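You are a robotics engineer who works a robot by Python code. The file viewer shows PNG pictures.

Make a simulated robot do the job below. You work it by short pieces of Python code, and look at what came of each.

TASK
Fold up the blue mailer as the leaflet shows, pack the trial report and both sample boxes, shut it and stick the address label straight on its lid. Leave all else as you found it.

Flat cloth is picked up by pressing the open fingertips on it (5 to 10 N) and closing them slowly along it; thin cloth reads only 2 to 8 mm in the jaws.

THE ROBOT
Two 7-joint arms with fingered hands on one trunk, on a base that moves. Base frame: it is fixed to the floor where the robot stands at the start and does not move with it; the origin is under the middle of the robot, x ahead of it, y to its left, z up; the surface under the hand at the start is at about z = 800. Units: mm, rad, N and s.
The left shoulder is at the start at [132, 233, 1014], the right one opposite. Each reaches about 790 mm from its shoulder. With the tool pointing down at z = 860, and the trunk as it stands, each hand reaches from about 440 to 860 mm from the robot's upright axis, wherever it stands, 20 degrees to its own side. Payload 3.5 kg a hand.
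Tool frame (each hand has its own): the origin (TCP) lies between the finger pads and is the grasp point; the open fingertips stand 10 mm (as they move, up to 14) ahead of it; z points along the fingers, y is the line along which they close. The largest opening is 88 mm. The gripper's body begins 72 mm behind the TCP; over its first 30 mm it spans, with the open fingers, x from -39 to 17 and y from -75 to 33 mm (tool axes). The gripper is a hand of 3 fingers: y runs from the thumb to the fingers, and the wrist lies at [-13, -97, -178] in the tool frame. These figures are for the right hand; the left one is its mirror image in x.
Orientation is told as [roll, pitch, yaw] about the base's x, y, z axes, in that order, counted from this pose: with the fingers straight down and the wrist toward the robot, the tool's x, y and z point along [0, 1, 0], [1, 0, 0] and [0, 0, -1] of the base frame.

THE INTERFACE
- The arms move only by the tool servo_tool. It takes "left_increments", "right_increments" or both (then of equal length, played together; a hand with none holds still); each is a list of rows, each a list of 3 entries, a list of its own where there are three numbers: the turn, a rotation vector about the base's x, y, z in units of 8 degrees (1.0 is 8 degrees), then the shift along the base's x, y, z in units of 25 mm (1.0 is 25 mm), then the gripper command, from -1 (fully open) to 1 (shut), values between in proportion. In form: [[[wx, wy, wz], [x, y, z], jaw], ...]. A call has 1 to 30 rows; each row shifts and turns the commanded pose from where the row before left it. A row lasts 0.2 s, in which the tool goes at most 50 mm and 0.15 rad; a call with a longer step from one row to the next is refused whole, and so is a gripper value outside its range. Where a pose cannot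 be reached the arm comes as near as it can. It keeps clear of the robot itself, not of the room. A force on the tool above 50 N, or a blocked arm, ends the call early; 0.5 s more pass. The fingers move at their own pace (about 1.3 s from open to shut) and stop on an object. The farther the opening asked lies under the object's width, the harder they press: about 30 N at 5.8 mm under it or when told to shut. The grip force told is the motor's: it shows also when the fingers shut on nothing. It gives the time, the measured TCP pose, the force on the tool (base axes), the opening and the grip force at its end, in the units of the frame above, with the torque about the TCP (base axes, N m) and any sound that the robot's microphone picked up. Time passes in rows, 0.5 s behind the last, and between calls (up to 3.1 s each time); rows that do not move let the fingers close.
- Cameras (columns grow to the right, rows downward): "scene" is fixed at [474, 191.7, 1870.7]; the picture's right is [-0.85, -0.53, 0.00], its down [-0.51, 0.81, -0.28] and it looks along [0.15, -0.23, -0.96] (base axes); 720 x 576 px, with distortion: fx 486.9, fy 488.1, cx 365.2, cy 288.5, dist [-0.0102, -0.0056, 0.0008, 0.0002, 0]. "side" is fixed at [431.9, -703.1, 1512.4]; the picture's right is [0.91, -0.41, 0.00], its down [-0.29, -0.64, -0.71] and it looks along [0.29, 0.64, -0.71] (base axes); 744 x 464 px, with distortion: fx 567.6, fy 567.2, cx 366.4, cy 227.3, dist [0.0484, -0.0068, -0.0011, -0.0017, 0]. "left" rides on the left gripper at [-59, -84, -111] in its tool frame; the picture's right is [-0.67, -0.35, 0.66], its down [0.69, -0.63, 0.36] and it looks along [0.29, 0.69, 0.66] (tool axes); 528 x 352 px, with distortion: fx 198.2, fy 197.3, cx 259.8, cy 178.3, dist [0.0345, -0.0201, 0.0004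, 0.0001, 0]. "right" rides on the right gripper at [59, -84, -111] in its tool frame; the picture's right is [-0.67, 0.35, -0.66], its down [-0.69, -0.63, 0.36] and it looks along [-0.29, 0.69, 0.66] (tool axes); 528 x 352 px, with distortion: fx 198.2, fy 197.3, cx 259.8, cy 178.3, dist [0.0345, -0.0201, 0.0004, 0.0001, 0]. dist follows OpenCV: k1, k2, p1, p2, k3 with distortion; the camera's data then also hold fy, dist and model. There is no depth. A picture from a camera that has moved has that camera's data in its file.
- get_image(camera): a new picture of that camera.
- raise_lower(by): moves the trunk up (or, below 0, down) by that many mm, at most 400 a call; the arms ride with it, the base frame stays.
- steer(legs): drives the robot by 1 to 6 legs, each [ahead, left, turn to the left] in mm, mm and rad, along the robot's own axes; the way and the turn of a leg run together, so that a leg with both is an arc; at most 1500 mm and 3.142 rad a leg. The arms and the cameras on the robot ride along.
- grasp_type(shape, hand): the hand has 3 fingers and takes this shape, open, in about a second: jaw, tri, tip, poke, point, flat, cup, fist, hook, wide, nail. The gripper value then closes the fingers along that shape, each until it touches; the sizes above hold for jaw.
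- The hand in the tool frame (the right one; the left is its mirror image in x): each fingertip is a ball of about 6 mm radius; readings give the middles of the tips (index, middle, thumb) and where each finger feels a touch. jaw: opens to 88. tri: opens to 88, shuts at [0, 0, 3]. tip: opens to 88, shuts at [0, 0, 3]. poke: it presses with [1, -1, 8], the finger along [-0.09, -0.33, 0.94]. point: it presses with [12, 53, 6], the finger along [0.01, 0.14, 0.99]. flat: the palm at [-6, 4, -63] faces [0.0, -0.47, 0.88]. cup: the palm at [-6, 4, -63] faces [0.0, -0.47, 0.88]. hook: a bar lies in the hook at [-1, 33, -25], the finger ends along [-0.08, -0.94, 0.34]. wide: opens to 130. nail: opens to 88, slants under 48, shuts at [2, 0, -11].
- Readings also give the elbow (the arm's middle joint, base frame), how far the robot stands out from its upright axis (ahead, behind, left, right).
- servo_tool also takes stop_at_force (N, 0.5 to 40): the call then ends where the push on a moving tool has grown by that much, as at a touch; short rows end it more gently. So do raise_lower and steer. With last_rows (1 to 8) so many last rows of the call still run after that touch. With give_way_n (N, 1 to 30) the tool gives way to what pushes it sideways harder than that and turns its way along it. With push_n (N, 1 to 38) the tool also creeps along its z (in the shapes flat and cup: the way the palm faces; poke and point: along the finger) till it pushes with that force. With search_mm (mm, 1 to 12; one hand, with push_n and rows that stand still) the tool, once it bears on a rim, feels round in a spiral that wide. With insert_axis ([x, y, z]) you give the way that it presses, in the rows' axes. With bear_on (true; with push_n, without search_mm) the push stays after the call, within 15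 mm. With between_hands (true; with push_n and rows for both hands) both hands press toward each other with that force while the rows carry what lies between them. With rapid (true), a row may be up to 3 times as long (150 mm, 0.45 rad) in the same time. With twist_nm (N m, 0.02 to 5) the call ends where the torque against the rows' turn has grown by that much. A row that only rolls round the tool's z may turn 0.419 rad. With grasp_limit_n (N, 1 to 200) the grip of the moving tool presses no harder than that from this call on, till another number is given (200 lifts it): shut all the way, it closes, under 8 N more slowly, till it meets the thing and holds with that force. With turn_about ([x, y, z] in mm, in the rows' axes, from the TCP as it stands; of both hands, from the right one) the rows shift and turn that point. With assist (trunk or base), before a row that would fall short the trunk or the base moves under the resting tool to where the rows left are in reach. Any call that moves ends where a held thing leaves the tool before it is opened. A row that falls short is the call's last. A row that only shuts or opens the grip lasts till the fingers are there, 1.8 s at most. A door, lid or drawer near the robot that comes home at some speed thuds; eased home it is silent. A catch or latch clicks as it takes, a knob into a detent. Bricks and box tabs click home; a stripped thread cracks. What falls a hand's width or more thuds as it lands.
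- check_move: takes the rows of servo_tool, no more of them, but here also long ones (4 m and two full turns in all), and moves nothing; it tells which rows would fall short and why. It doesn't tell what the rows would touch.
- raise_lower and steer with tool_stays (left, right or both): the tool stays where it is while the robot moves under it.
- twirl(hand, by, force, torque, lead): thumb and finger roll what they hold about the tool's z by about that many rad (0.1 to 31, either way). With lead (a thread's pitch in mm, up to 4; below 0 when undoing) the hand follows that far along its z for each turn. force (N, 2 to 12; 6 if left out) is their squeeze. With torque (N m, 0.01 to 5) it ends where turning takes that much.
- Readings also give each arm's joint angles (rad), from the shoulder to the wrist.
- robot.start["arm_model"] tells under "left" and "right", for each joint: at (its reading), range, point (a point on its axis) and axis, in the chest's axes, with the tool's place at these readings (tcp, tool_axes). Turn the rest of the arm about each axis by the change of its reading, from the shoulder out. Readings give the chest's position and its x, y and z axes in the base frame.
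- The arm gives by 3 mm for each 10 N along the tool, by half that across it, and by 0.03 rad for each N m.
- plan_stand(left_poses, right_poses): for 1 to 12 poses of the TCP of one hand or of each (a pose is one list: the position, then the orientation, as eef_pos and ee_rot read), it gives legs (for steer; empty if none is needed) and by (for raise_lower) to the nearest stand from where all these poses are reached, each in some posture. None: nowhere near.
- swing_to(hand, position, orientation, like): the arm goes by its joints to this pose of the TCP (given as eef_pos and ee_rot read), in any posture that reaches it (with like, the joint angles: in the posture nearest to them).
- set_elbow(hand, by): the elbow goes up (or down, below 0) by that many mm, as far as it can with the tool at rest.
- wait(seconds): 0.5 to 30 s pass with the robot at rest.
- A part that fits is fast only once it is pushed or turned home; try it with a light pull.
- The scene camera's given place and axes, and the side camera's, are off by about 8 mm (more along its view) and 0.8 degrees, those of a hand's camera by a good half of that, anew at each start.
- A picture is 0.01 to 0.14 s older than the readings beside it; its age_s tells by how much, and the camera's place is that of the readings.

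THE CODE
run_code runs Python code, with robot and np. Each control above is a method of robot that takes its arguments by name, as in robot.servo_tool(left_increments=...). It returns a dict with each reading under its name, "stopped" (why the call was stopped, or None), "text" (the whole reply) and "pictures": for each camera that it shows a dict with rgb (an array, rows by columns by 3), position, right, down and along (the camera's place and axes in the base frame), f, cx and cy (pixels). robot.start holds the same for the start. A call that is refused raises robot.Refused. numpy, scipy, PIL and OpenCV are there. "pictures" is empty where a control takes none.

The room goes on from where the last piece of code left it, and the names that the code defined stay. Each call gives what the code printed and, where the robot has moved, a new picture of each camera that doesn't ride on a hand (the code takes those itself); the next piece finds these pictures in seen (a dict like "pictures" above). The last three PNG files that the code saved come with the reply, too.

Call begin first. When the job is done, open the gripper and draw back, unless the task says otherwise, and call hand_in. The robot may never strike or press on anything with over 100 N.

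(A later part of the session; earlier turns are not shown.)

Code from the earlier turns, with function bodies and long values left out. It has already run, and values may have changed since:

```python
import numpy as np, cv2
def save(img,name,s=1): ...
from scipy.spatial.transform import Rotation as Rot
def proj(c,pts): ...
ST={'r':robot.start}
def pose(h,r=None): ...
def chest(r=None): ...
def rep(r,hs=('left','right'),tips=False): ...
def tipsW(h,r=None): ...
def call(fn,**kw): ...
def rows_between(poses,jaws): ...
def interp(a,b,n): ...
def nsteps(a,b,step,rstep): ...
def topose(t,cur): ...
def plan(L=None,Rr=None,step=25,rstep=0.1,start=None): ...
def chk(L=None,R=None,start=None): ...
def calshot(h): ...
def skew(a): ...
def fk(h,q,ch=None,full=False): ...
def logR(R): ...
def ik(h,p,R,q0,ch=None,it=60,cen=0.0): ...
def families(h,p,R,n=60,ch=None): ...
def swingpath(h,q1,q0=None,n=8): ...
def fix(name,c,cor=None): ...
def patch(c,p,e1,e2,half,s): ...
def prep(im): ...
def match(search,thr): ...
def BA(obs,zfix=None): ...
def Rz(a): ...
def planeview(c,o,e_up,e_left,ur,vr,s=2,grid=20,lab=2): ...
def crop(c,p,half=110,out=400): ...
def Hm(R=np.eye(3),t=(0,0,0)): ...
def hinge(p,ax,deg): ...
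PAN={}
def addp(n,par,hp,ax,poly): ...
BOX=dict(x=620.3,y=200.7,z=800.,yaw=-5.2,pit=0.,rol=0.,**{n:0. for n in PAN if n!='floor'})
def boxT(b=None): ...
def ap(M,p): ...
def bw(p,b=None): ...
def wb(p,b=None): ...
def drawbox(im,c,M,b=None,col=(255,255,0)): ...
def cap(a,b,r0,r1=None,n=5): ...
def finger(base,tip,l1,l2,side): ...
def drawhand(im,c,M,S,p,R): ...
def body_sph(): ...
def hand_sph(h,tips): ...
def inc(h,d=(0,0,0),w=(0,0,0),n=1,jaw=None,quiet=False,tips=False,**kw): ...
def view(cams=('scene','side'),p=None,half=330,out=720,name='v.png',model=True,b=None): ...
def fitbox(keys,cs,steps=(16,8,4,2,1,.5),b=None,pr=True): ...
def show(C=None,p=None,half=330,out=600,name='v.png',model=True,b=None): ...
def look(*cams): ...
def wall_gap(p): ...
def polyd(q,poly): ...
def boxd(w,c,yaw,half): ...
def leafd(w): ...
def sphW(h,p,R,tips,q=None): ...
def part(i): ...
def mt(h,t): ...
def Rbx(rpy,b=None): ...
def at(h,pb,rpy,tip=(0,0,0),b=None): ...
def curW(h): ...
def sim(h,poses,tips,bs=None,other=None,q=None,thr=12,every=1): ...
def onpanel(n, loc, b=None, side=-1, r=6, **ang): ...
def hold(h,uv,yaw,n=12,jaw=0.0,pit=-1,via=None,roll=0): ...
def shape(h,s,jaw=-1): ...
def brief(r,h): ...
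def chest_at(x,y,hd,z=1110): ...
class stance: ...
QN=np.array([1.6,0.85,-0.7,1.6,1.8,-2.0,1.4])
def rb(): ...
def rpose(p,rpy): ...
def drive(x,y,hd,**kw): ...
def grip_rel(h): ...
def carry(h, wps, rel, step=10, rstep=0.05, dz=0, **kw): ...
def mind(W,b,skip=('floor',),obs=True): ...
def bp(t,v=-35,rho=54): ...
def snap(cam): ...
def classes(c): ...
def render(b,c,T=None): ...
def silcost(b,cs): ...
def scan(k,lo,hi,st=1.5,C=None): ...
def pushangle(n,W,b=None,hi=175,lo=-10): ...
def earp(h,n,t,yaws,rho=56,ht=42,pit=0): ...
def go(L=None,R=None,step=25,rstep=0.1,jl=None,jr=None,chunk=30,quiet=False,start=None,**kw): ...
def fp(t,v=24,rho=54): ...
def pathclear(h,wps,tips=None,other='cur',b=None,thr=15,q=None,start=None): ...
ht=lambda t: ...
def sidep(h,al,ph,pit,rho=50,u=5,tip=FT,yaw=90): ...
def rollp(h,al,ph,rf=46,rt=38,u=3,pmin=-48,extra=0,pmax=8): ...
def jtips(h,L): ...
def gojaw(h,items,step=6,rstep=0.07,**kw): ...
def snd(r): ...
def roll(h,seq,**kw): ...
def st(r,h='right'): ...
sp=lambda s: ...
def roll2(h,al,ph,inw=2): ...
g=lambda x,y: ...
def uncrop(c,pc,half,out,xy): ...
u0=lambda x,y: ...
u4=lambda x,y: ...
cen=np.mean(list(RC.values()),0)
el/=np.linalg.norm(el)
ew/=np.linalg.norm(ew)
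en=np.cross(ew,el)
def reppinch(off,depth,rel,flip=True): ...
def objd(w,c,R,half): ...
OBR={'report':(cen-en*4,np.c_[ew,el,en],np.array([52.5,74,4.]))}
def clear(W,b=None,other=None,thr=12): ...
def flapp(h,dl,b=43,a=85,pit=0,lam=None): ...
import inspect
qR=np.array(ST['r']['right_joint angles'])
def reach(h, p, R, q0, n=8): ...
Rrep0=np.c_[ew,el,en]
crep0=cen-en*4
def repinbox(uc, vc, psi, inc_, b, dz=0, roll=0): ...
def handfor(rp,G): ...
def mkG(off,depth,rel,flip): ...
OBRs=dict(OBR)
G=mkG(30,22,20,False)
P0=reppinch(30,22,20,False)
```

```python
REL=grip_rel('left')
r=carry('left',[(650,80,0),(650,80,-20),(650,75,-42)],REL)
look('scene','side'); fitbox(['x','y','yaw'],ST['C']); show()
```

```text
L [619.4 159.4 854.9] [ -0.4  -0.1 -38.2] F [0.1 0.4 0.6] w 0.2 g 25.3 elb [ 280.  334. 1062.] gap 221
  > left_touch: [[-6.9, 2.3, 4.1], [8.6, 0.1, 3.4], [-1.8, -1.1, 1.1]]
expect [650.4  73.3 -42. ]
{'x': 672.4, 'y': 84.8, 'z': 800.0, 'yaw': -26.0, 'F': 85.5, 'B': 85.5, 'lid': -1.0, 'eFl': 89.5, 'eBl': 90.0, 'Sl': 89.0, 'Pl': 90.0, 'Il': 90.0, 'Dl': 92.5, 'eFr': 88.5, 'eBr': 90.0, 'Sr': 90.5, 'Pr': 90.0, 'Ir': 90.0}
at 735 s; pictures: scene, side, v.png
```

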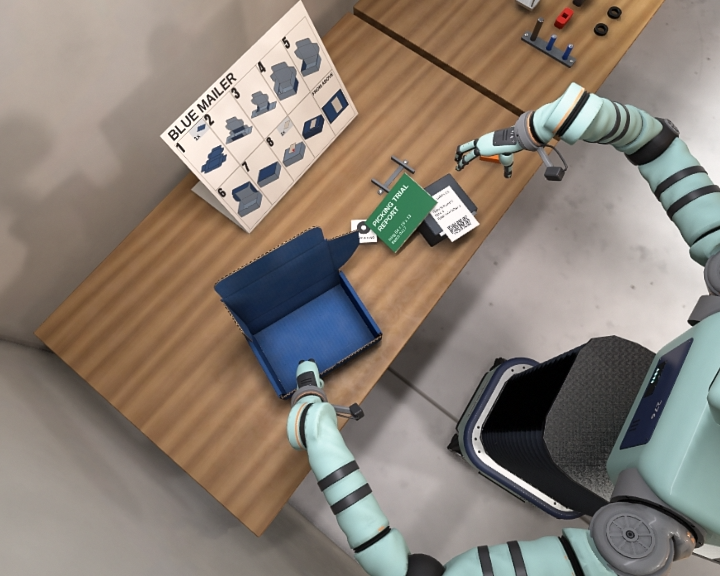

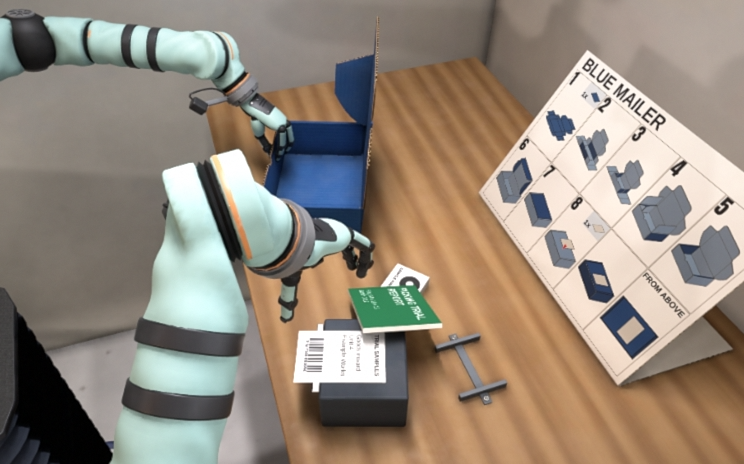

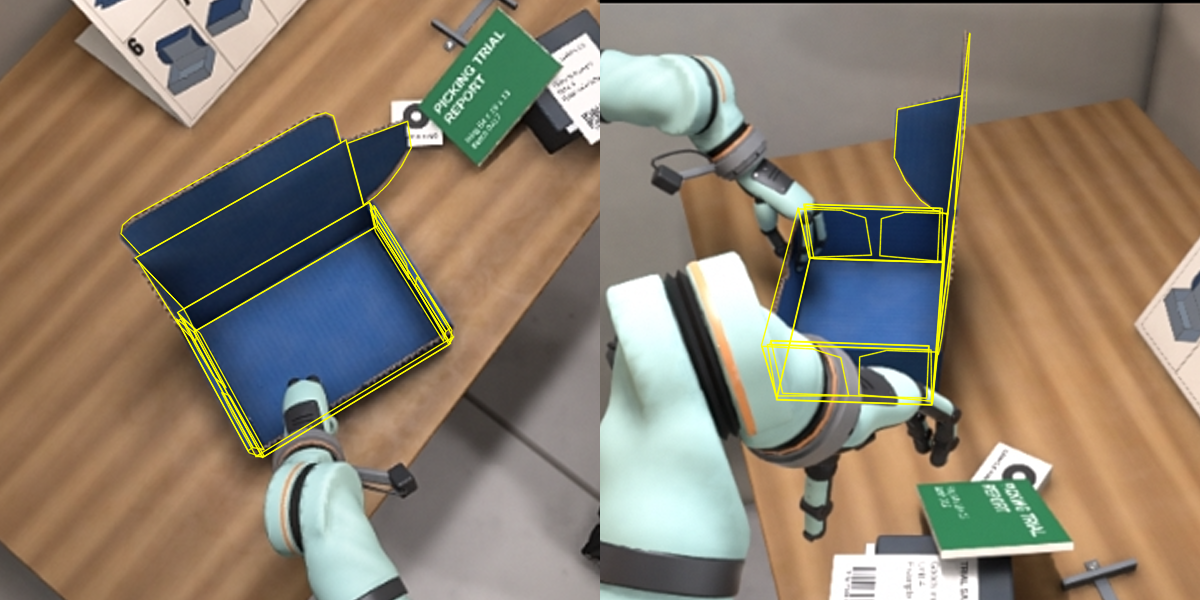

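```python
REL=grip_rel('left')
r=carry('left',[(655,78,-38)],REL)
r=inc('left',n=2,jaw=0.1,tips=True)
r=inc('left',(0,0,90),n=6)
look('scene','side','left'); fitbox(['x','y','yaw','lid'],ST['C']); show()
```

```text
L [618.5 162.3 855.4] [ -0.2  -0.3 -50.4] F [ 0.2  0.2 -0.3] w 0.2 g 24.8 elb [ 289.  327. 1056.] gap 227
  > left_touch: [[-7.4, 3.1, 3.8], [9.7, 1.4, 2.3], [-1.5, -0.8, 1.6]]
expect [654.4  78.2 -38.2]
L [618.4 162.4 855.3] [ -0.2  -0.1 -50.5] F [ 0.3  0.4 -0.9] w 37.5 g 0.0 elb [ 289.  327. 1056.] gap 227
   tips [[631.2, 138.7, 851.4], [642.5, 148.2, 851.9], [602.0, 182.8, 852.4]]
L [617.6 164.2 946.1] [ -0.2  -0.1 -50.5] F [ 1.4 -0.2  1. ] w 37.5 g 0.0 elb [ 292.  331. 1096.] gap 224
{'x': 649.9, 'y': 73.2, 'z': 800.0, 'yaw': -42.0, 'F': 85.5, 'B': 85.5, 'lid': 1.0, 'eFl': 89.5, 'eBl': 90.0, 'Sl': 89.0, 'Pl': 90.0, 'Il': 90.0, 'Dl': 92.5, 'eFr': 88.5, 'eBr': 90.0, 'Sr': 90.5, 'Pr': 90.0, 'Ir': 90.0}
at 740 s; pictures: scene, side, v.png
```

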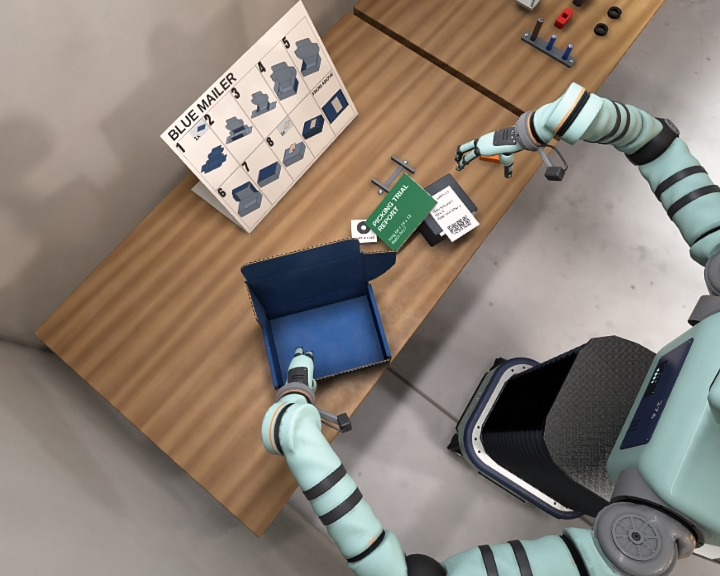

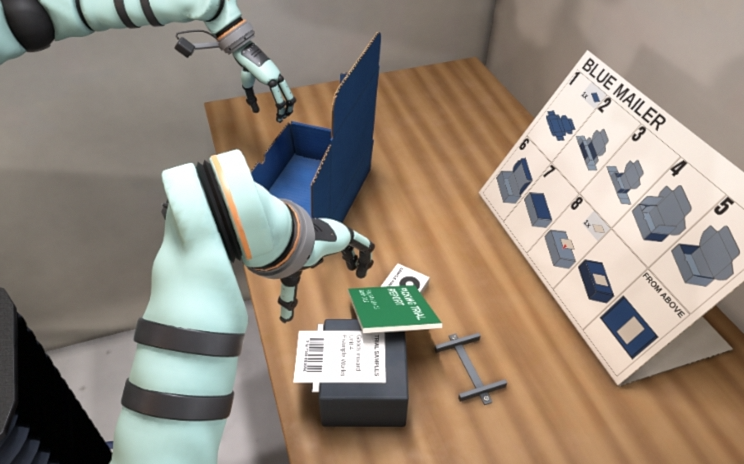

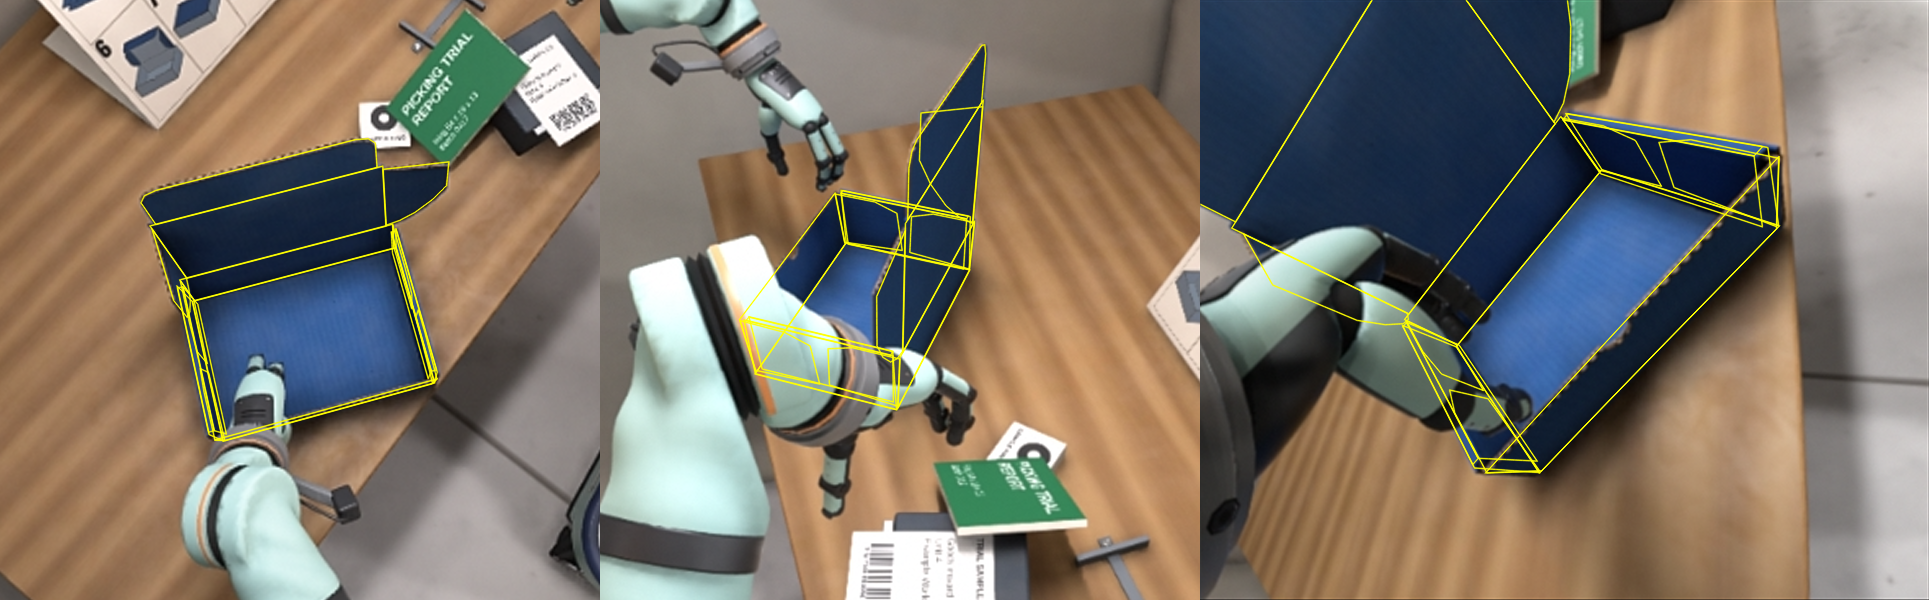

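```python
ims=[crop(ST['C'][n],bw([-87,0,70]),h,600)[0] for n,h in (('scene',60),('side',60),('left',45))]
save(np.hstack(ims),'v.png')
print({k:np.round(v['poly'],1).tolist() for k,v in PAN.items() if k in('F','lid','tuck','Dl')})
```

```text
{'F': [[-81.0, -118.0, 1.5], [-81.0, 118.0, 1.5], [-155.5, 118.0, 1.5], [-155.5, -118.0, 1.5]], 'lid': [[156.0, -110.5, 1.5], [313.5, -110.5, 1.5], [313.5, 110.5, 1.5], [156.0, 110.5, 1.5]], 'tuck': [[313.5, -105.0, 1.5], [366.0, -105.0, 1.5], [378.0, -99.0, 1.5], [382.5, -88.0, 1.5], [382.5, 88.0, 1.5], [378.0, 99.0, 1.5], [366.0, 105.0, 1.5], [313.5, 105.0, 1.5]], 'Dl': [[158.0, 110.5, 1.5], [162.0, 126.0, 1.5], [174.0, 143.0, 1.5], [198.0, 162.0, 1.5], [226.0, 176.0, 1.5], [284.0, 176.0, 1.5], [306.0, 110.5, 1.5]]}
at 740 s; pictures: v.png
```

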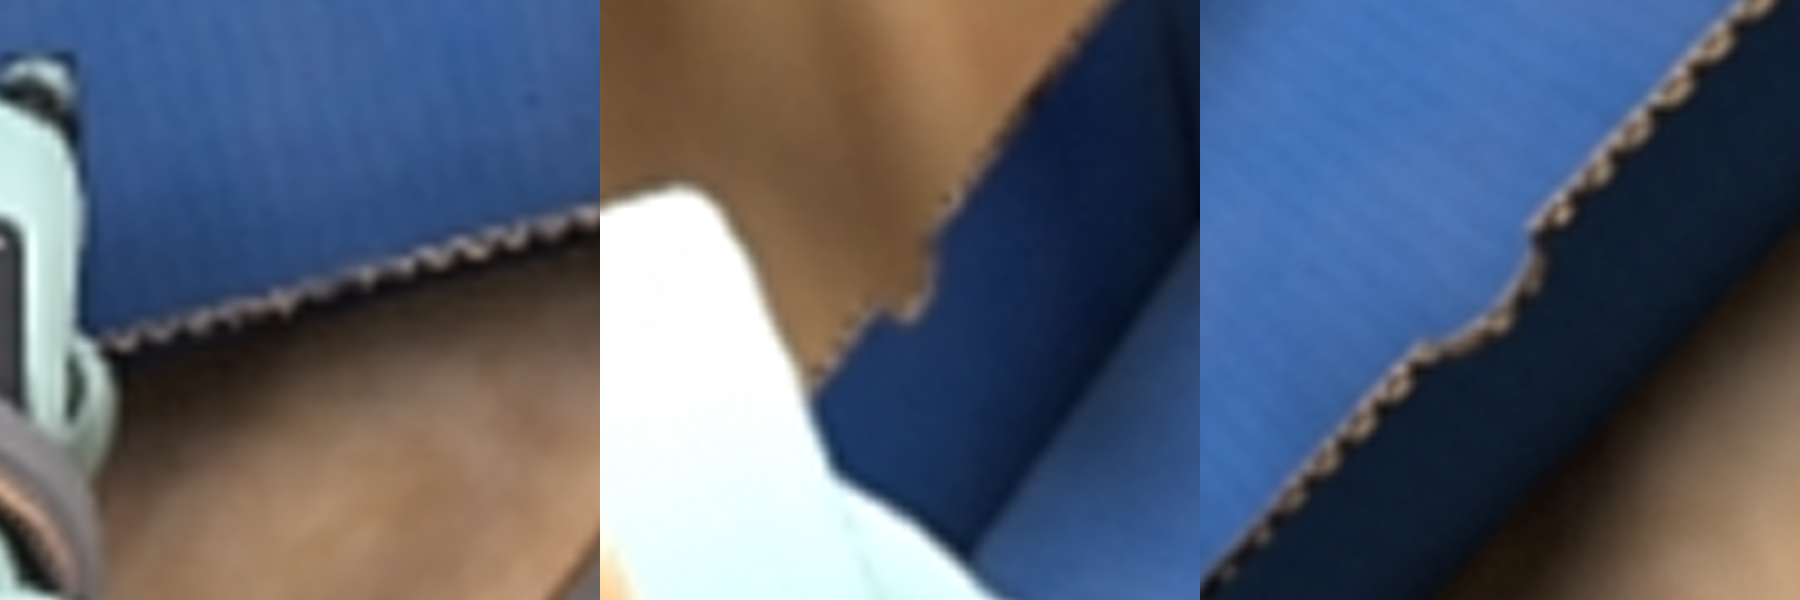

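```python
r=go(L=[(np.array([590,200,1000.]),(0,0,-40)),(np.array([560,260,1020.]),(0,0,-20))],R=(np.array([600,-440,1040.]),(0,0,35)),chunk=6)
r=drive(55,-205,15,tool_stays='both')
print(r['chest position'],r['left_joint angles'],r['right_joint angles'])
```

```text
L [ 561.2  256.3 1017.8] [  0.1   0.2 -19.8] F [-0.3  0.5 -0.3] w 37.5 g 0.0 elb [ 197.  392. 1163.] gap 167
R [ 603.7 -439.6 1041.8] [ 0.1 -0.1 35. ] F [ 0.1  0.5 -0.1] w 78.0 g 0.1 elb [ 297. -546. 1058.] 
[58.2, -203.5, 0.266] [661.0, 235.0, 540.0, 593.0]
L [ 559.9  258.1 1017.5] [ -0.2   0.1 -19.7] F [0.3 0.  0.7] w 37.8 g 0.1 elb [ 188.  330. 1143.] gap 230
R [ 602.4 -437.5 1040.5] [ 0.4  0.1 35.4] F [-0.3  0.1  0.7] w 78.0 g 0.1 elb [ 357. -661. 1048.] 
[83.6, -196.5, 1111.3] [1.396, 1.353, -0.939, 1.473, 2.105, -1.307, 0.201] [0.56, 1.292, 0.25, 1.988, 2.059, -1.939, 0.827]
at 749 s; pictures: scene, side
```

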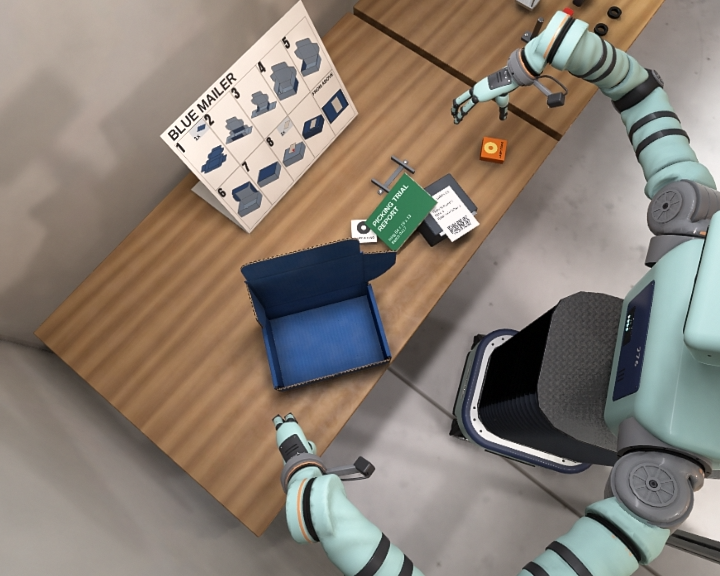

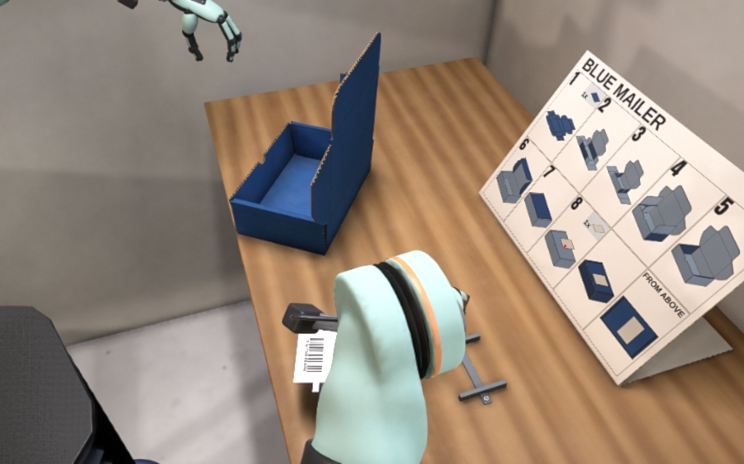

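```python
P0=reppinch(28,24,18,False); G=mkG(28,24,18,False)
pre=(P0[0]-el*60,P0[1]); pre2=(pre[0]+[0,-15,60],P0[1])
o=pathclear('right',[pre2,pre,P0],tips=jtips('right',48),thr=30)
chk(R=[pre2,pre,P0])
```

```text
right path: {'disp': (12, 'thumb', '20/20'), 'report': (9, 'thumb', '20/20'), 'table': (22, 'arm', '20/20')} joint (0.52, 4)  
every row is in reach
right fingertips at the last pose, as now bent (base frame): [[689.0, -269.0, 915.0], [702.0, -273.0, 912.0], [668.0, -335.0, 855.0]]
at 749 s; pictures: scene, side
```

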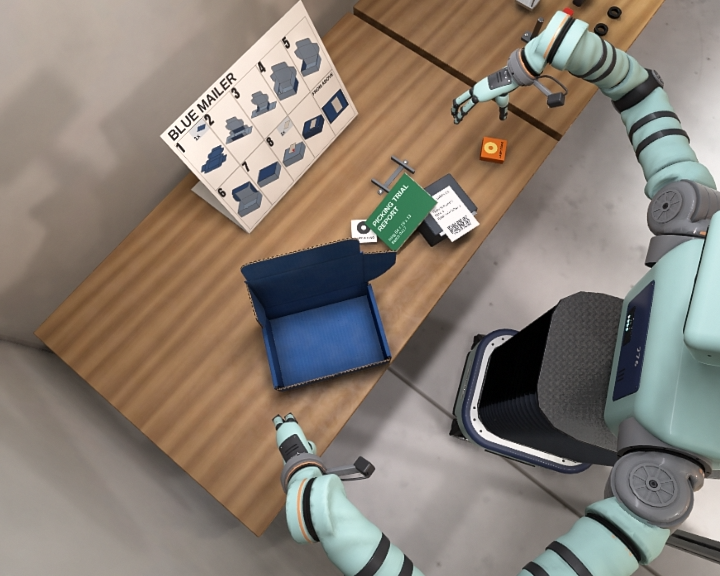

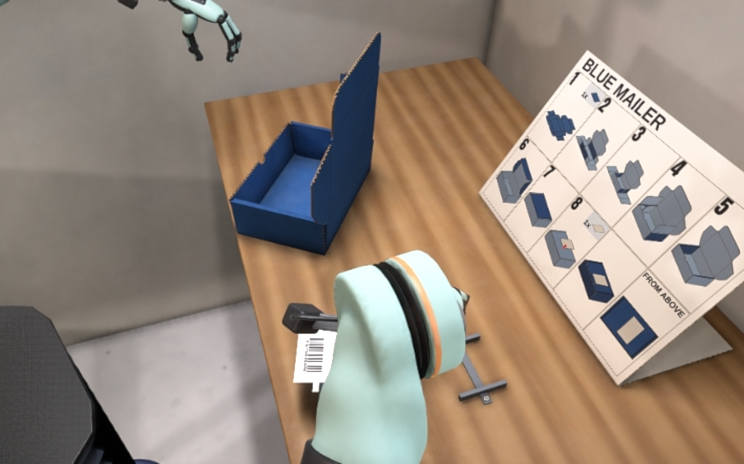

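```python
P0=reppinch(28,24,23,False); G=mkG(28,24,23,False)
pre=(P0[0]-el*55,P0[1]); pre2=(pre[0]+[0,-15,60],P0[1])
r=go(R=[pre2,pre],jr=0.15,step=20); print(r['right_joint angles'])
def drawrep(im,c,M,rp,col=(255,0,0)):
    cs=np.array([[sx*52.5,sy*74,sz*4] for sz in(1,-1) for sx,sy in((1,1),(1,-1),(-1,-1),(-1,1))])@rp[1].T+rp[0]
    px=np.array([proj(c,p) for p in cs]).reshape(-1,2)@M[:,:2].T+M[:,2]
    for k in (0,4): cv2.polylines(im,[np.round(px[k:k+4]).astype(np.int32)],True,col,1,cv2.LINE_AA)
def showrep(rp,half=150,out=600,name='v.png',box=False):
    ims=[]
    for n,c in ST['C'].items():
        if n in('left','right'):
            s=out/352; M=np.array([[s,0,0],[0,s,0]]); im=cv2.warpAffine(c['rgb'],M,(int(528*s),out),flags=cv2.INTER_CUBIC)
        else: im,M=crop(c,rp[0],half,out)
        drawrep(im,c,M,rp)
        if box: drawbox(im,c,M,None)
        ims.append(im)
    save(np.hstack(ims),name)
look('scene','right'); showrep((crep0,Rrep0))
q=np.array(r['right_joint angles']); q,e,pts=ik('right',*P0,q); print(pts.round(), clear(sphW('right',*P0,r['right_fingertips'],q),None,None,40))
```

```text
R [ 669.7 -349.7  914.2] [  7.  -36.2  68.9] F [ 0.7 -0.3  0.7] w 37.3 g 0.1 elb [ 371. -515.  882.] 
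[0.604, 0.532, 0.44, 1.501, 2.108, -1.836, -0.33]
[[ 167. -352. 1101.]
 [ 196. -412. 1103.]
 [ 243. -432. 1028.]
 [ 377. -479.  870.]
 [ 472. -485.  885.]
 [ 646. -486.  970.]
 [ 660. -435.  955.]] {'table': 'arm33', 'disp': 'thumb13', 'orange': 'arm40', 'report': 'thumb9'}
at 752 s; pictures: scene, side, v.png
```

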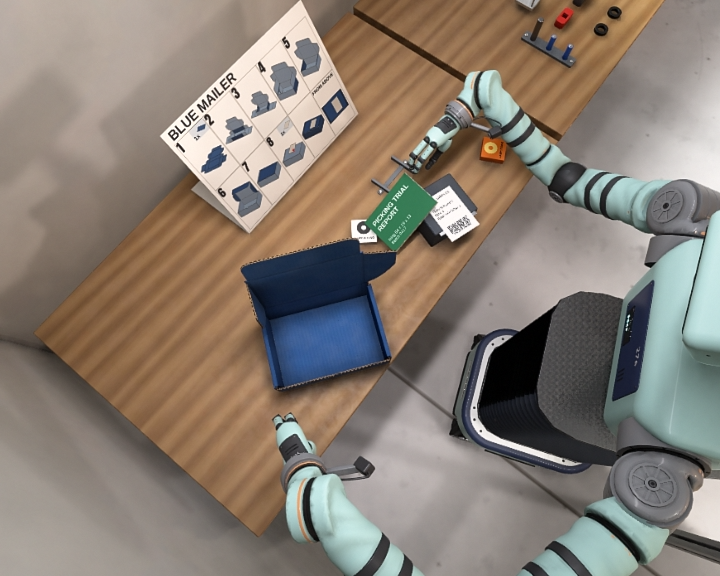

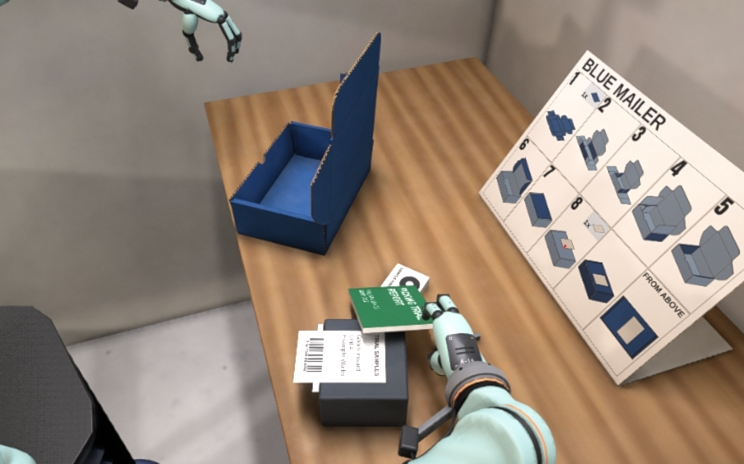

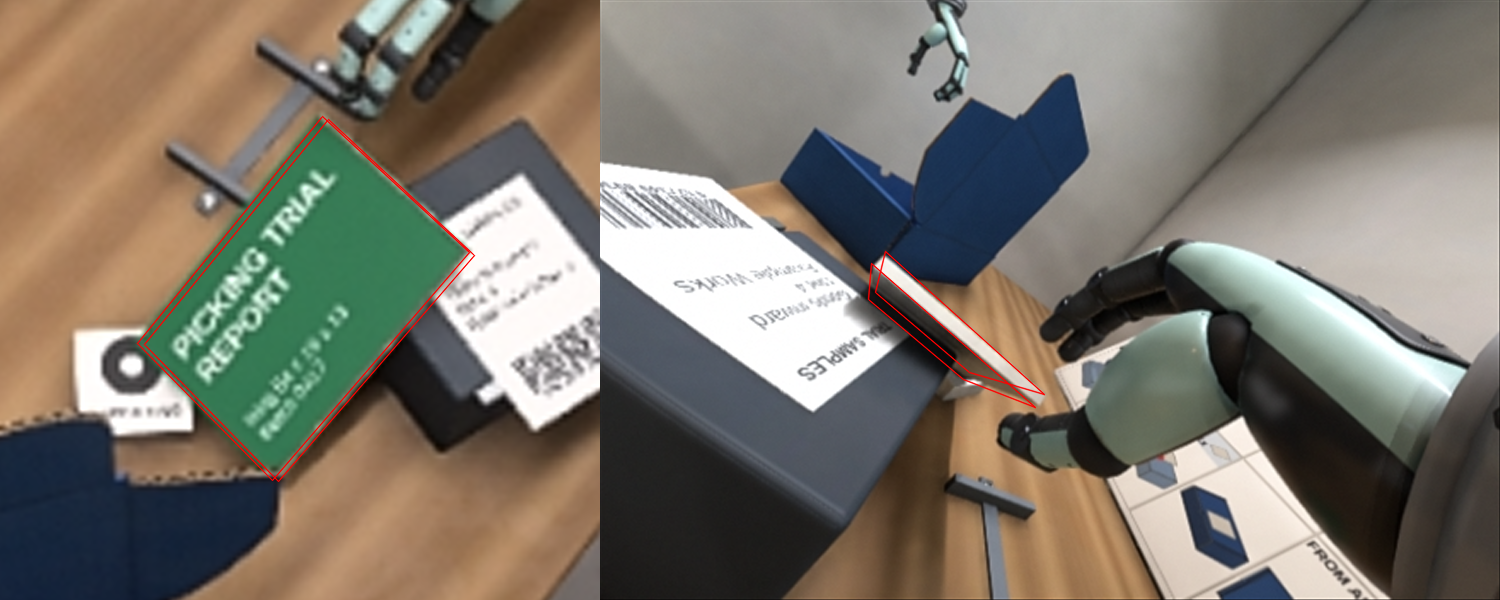

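```python
r=call('set_elbow',hand='right',by=60); rep(r,('right',))
r=go(R=P0,step=6,stop_at_force=3); 
print(((tipsW('right')-crep0)@Rrep0).round(1))
look('scene','right'); showrep((crep0,Rrep0))
```

```text
R [ 669.8 -350.   914.1] [  7.1 -36.   68.8] F [0.  0.4 0.2] w 37.3 g 0.1 elb [ 362. -606.  943.] 
R [ 677.1 -304.4  887.2] [  6.6 -36.   69.5] F [0.1 0.  0. ] w 37.3 g 0.1 elb [ 370. -574.  923.] 
[[ 20.8 -40.7  23.4]
 [ 34.8 -41.1  22.1]
 [ 25.7 -60.5 -23.5]]
at 756 s; pictures: scene, side, v.png
```

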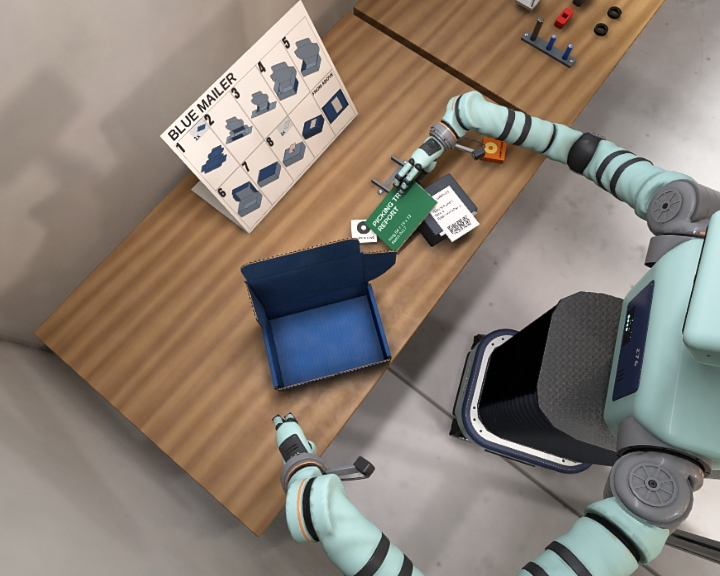

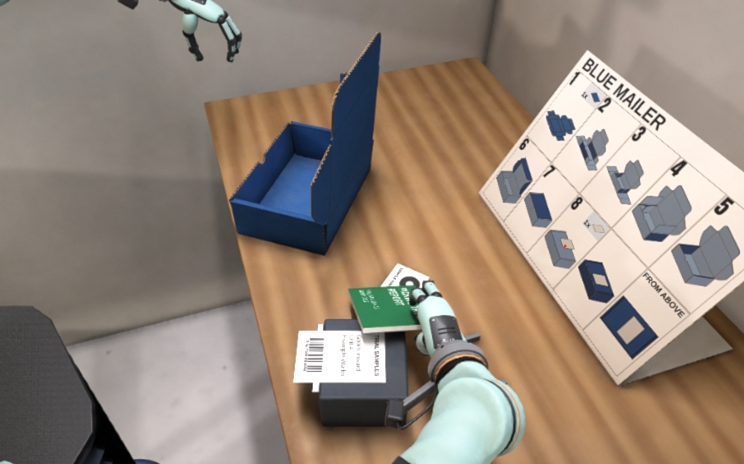

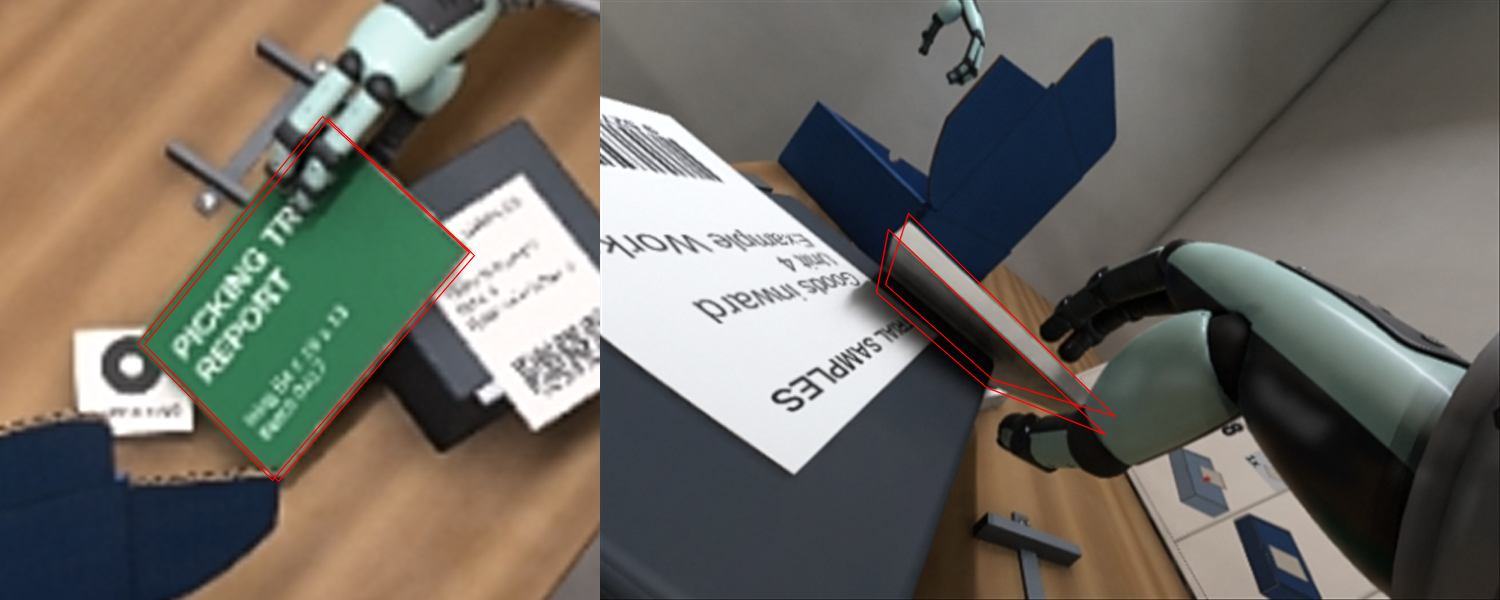

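```python
p,R=pose('right')
r=go(R=(p+el*4+ew*1+en*0.5,R),step=4,quiet=True)
r=inc('right',n=2,jaw=1,grasp_limit_n=40,tips=True)
print(((tipsW('right')-crep0)@Rrep0).round(1))
p,R=pose('right'); far=crep0+el*74-en*4
ps=[(far+Rot.from_rotvec(-ew*np.radians(a)).apply(p-far),R) for a in (6,12,18,23)]
print([x[0].round() for x in ps])
if r['right_grip_width']>2 and ps[-1][0][2]>p[2]:
    r=go(R=ps,step=6); r=inc('right',(0,0,25),n=5,tips=True)
look('scene','side','right'); 
p,R=pose('right'); print(r['right_moment'])
G0=(np.array([-28.5,0,50.]),None)
showrep((crep0,Rrep0),half=170,out=500)
```

```text
R [ 679.3 -300.3  887. ] [  6.5 -36.9  69.6] F [1.6 2.  3.9] w 6.0 g 30.1 elb [ 374. -571.  921.] 
   tips [[676.5, -292.4, 889.1], [692.8, -295.1, 889.4], [677.8, -304.7, 882.6]]
  > right_touch: [[4.0, 4.3, 3.4], [-13.8, 6.7, 9.1], [-0.2, -3.8, -0.8]]
[[ 21.7 -44.3   8.3]
 [ 38.  -43.5  11. ]
 [ 27.1 -51.1  -2.7]]
[array([ 683., -293.,  897.]), array([ 686., -285.,  907.]), array([ 690., -276.,  915.]), array([ 693., -268.,  921.])]
R [ 693.3 -269.4  917. ] [  6.6 -36.2  69.6] F [ 0.1  0.  -0.5] w 4.3 g 29.2 elb [ 397. -560.  936.] 
  > right_touch: [[5.3, 4.6, 3.1], [-8.2, 2.6, 3.1], [2.0, -3.0, 1.7]]
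R [ 691.8 -269.3  944.5] [  6.6 -36.2  69.6] F [ 0.3  0.  -0.7] w 4.0 g 30.7 elb [ 403. -565.  950.] 
   tips [[689.1, -260.9, 947.0], [703.9, -266.4, 945.5], [688.6, -272.7, 940.2]]
  > right_touch: [[4.6, 3.7, 3.0], [-9.7, 3.4, 1.7], [0.7, -3.1, 0.6]]
[-0.03, -0.01, -0.01]
at 763 s; pictures: scene, side, v.png
```

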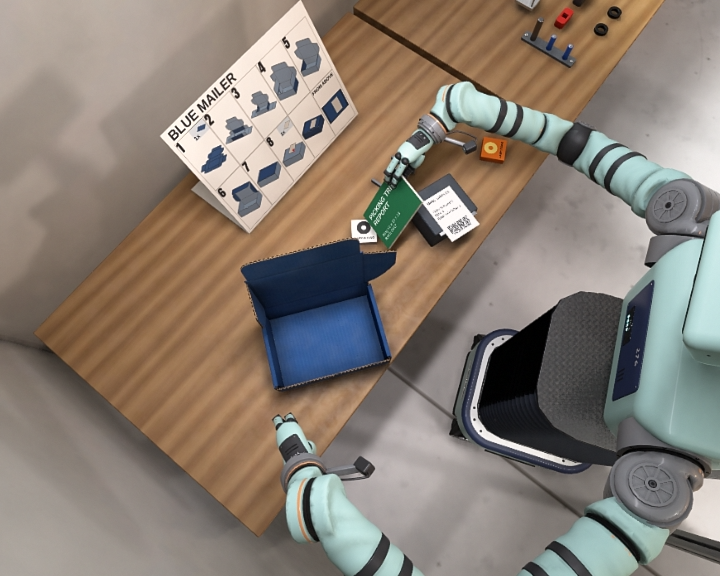

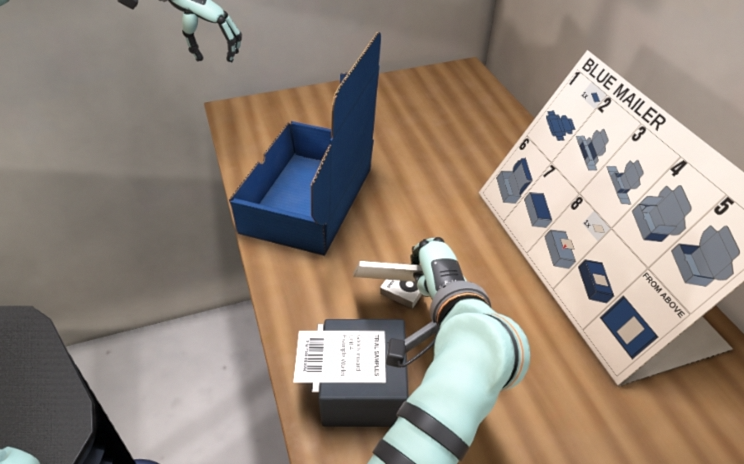

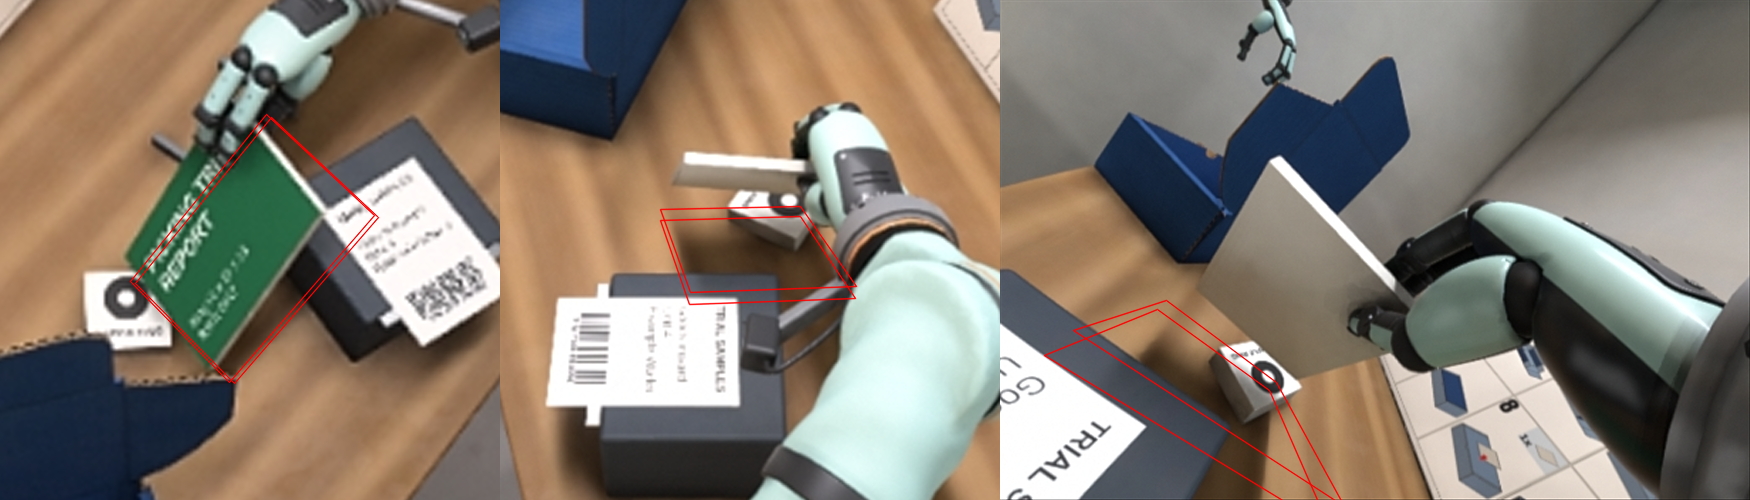

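```python
from scipy.optimize import least_squares
C=ST['C']
def Minv(M,px): return np.linalg.solve(M[:,:2],np.array(px,float)-M[:,2])
Ms={n:crop(C[n],crep0,170,500)[1] for n in('scene','side')}; s=500/352; Ms['right']=np.array([[s,0,0],[0,s,0]])
obs=[('scene',(213,378),(-52.5,74,4)),('scene',(322,215),(-52.5,-74,4)),('scene',(124,257),(52.5,74,4)),
     ('side',(685-500,152),(-52.5,-74,4)),('side',(672-500,184),(-52.5,74,-4)),
     ('right',(1278-1000,156),(-52.5,-74,4)),('right',(1269-1000,168),(-52.5,-74,-4)),('right',(1199-1000,279),(-52.5,74,-4))]
p,R=pose('right'); R0=np.c_[-R[:,0],R[:,2],R[:,1]]; c0=p+R[:,2]*50+R[:,0]*28
def f(x):
    RR=Rot.from_rotvec(x[3:]).as_matrix()@R0; return np.concatenate([np.ravel(proj(C[n],c0+x[:3]+RR@np.array(l,float)))-Minv(Ms[n],px) for n,px,l in obs])
s_=least_squares(f,np.zeros(6),x_scale=[1,1,1,.01,.01,.01]); print(s_.x.round(2),s_.fun.round(1),np.linalg.det(R0))
rp=(c0+s_.x[:3],Rot.from_rotvec(s_.x[3:]).as_matrix()@R0)
G=(rp[1].T@(p-rp[0]),rp[1].T@R); print(G[0].round(1),G[1].round(2),'incline',np.degrees(np.arcsin(-rp[1][2,1])))
showrep(rp,half=170,out=500)
```

```text
[ 5.88  2.94 -0.44  0.02  0.02 -0.14] [-2.5 -1.  -0.3 -0.9 -1.2  1.7  0.8  1.4 -1.6 -1.4  1.8  1.4 -1.5 -2.7
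 -0.8  2.3] 1.0
[ 26.3 -51.3   0.9] [[-0.99 -0.12 -0.05]
 [-0.06  0.03  1.  ]
 [-0.12  0.99 -0.03]] incline 52.28266157148549
at 763 s; pictures: v.png
```

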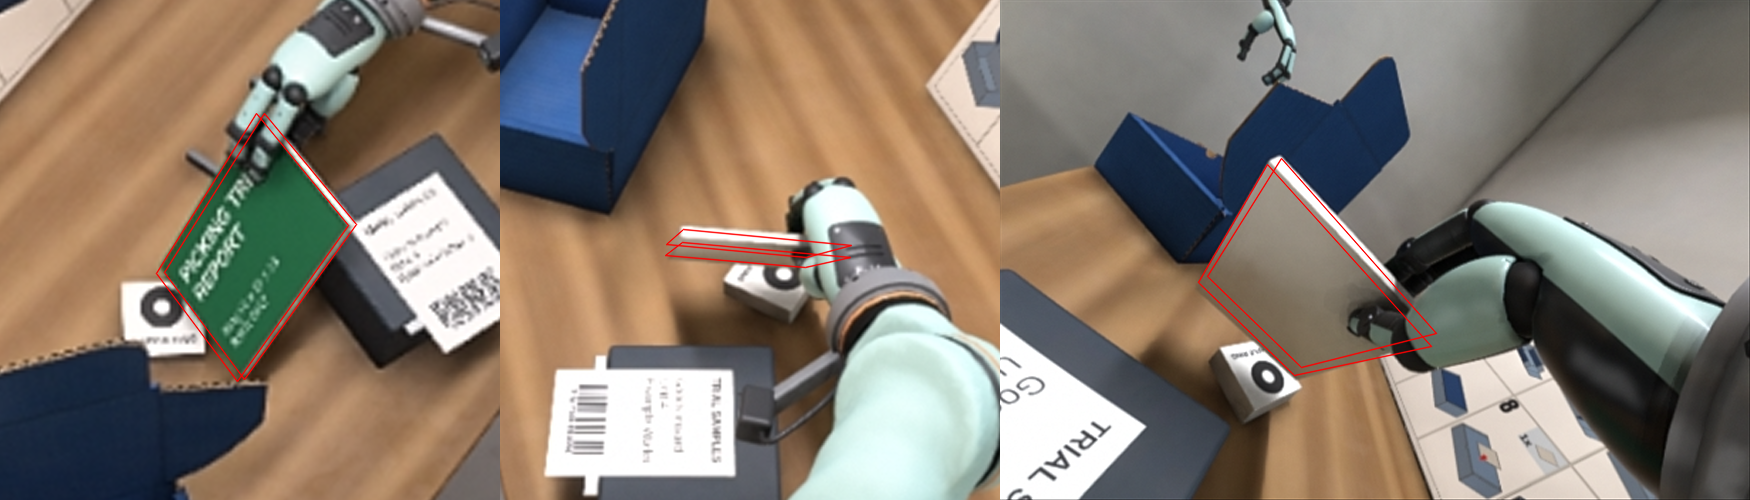

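```python
OBR.clear()
RS=np.array([[x,y,0] for x in np.linspace(-48.5,48.5,9) for y in np.linspace(-70,70,11)])
def repW(hp,G_):
    Rr=hp[1]@G_[1].T; c=hp[0]-Rr@G_[0]; return np.c_[c+RS@Rr.T,np.full(len(RS),4.)]
def putpose(uc,vc,psi,i_,rel,dz=0):
    rp_=repinbox(uc,vc,psi,i_,BOX,dz); p,R=handfor(rp_,G)
    return p,Rot.from_rotvec(-rp_[1][:,0]*np.radians(rel)).as_matrix()@R
p,R=pose('right')
wps=[(p+[-15,-10,60],R),putpose(-20,-190,12,52,0,110),putpose(-15,-60,-3,52,0,110),putpose(0,10,-8,52,0,105),putpose(0,16,-8,52,0,30),putpose(0,16,-8,52,0,0)]
pathclear('right',wps,thr=30)
path=plan(Rr=wps,step=15)['right']; worst={}
for i,hp in enumerate(path):
    for k,v in clear(repW(hp,G),None,None,25).items():
        d=int(re.search(r'-?\d+',v).group()) if 're' in globals() else int(''.join(ch for ch in v if ch in '-0123456789'))
        if k not in worst or d<worst[k][0]: worst[k]=(d,i)
print(len(path),worst)
for i_,rel in ((44,8),(36,16),(30,20),(26,23),(22,25)):
    hp=putpose(0,16,-8,i_,rel); print(i_,rel,wb(hp[0]).round(),hp[1][:,2].round(2),clear(sphW('right',*hp,ST['r']['right_fingertips']),None,None,22))
chk(R=wps+[putpose(0,16,-8,28,22)])
```

```text
right path: {'table': (8, 'wrist', '0/55'), 'disp': (-9, 'arm', '0/55'), 'label': (18, 'arm', '2/55'), 'leaf': (9, 'wrist', '0/55'), 'Dr': (-4, 'arm', '53/55'), 'tuck': (-14, 'arm', '41/55'), 'lid': (-9, 'arm', '54/55')} joint (0.0, 4) IKFAIL 
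56 {'Dr': (16, 26), 'Sr': (24, 31), 'Pr': (24, 31), 'Dl': (23, 47), 'lid': (23, 50), 'eFl': (16, 53), 'Pl': (17, 50), 'Il': (13, 53), 'B': (18, 55), 'Sl': (18, 55), 'eBl': (22, 53), 'floor': (2, 55), 'table': (5, 55)}
44 8 [24. -0. 94.] [ 0.42  0.42 -0.81] {'lid': 'wrist17', 'Dr': 'wrist6'}
36 16 [ 23. -12.  81.] [ 0.42  0.42 -0.81] {'lid': 'wrist21', 'Dr': 'wrist11'}
30 20 [ 22. -19.  70.] [ 0.44  0.44 -0.79] {'Sr': 'wrist21', 'Pr': 'wrist21', 'Dr': 'wrist15'}
26 23 [ 21. -24.  62.] [ 0.45  0.45 -0.77] {'Sr': 'wrist19', 'Pr': 'thumb18', 'Ir': 'thumb18', 'Dr': 'wrist18'}
22 25 [ 20. -28.  55.] [ 0.47  0.46 -0.75] {'eBr': 'thumb18', 'Sr': 'thumb11', 'Pr': 'thumb7', 'Ir': 'thumb7', 'Dr': 'wrist19'}
right hand would fall short: row 2, 3, 4, 5, 6, 7 (row 2: the arm would meet the robot's body; short by 43.0 mm and 0.471 rad; the last pose is in reach with the trunk moved by -150.0 mm; with assist the robot looks for a place from which the rows are in reach)
right fingertips at the last pose, as now bent (base frame): [[653.0, 52.0, 866.0], [641.0, 44.0, 868.0], [658.0, 40.0, 867.0]]
at 763 s; pictures: scene, side
```

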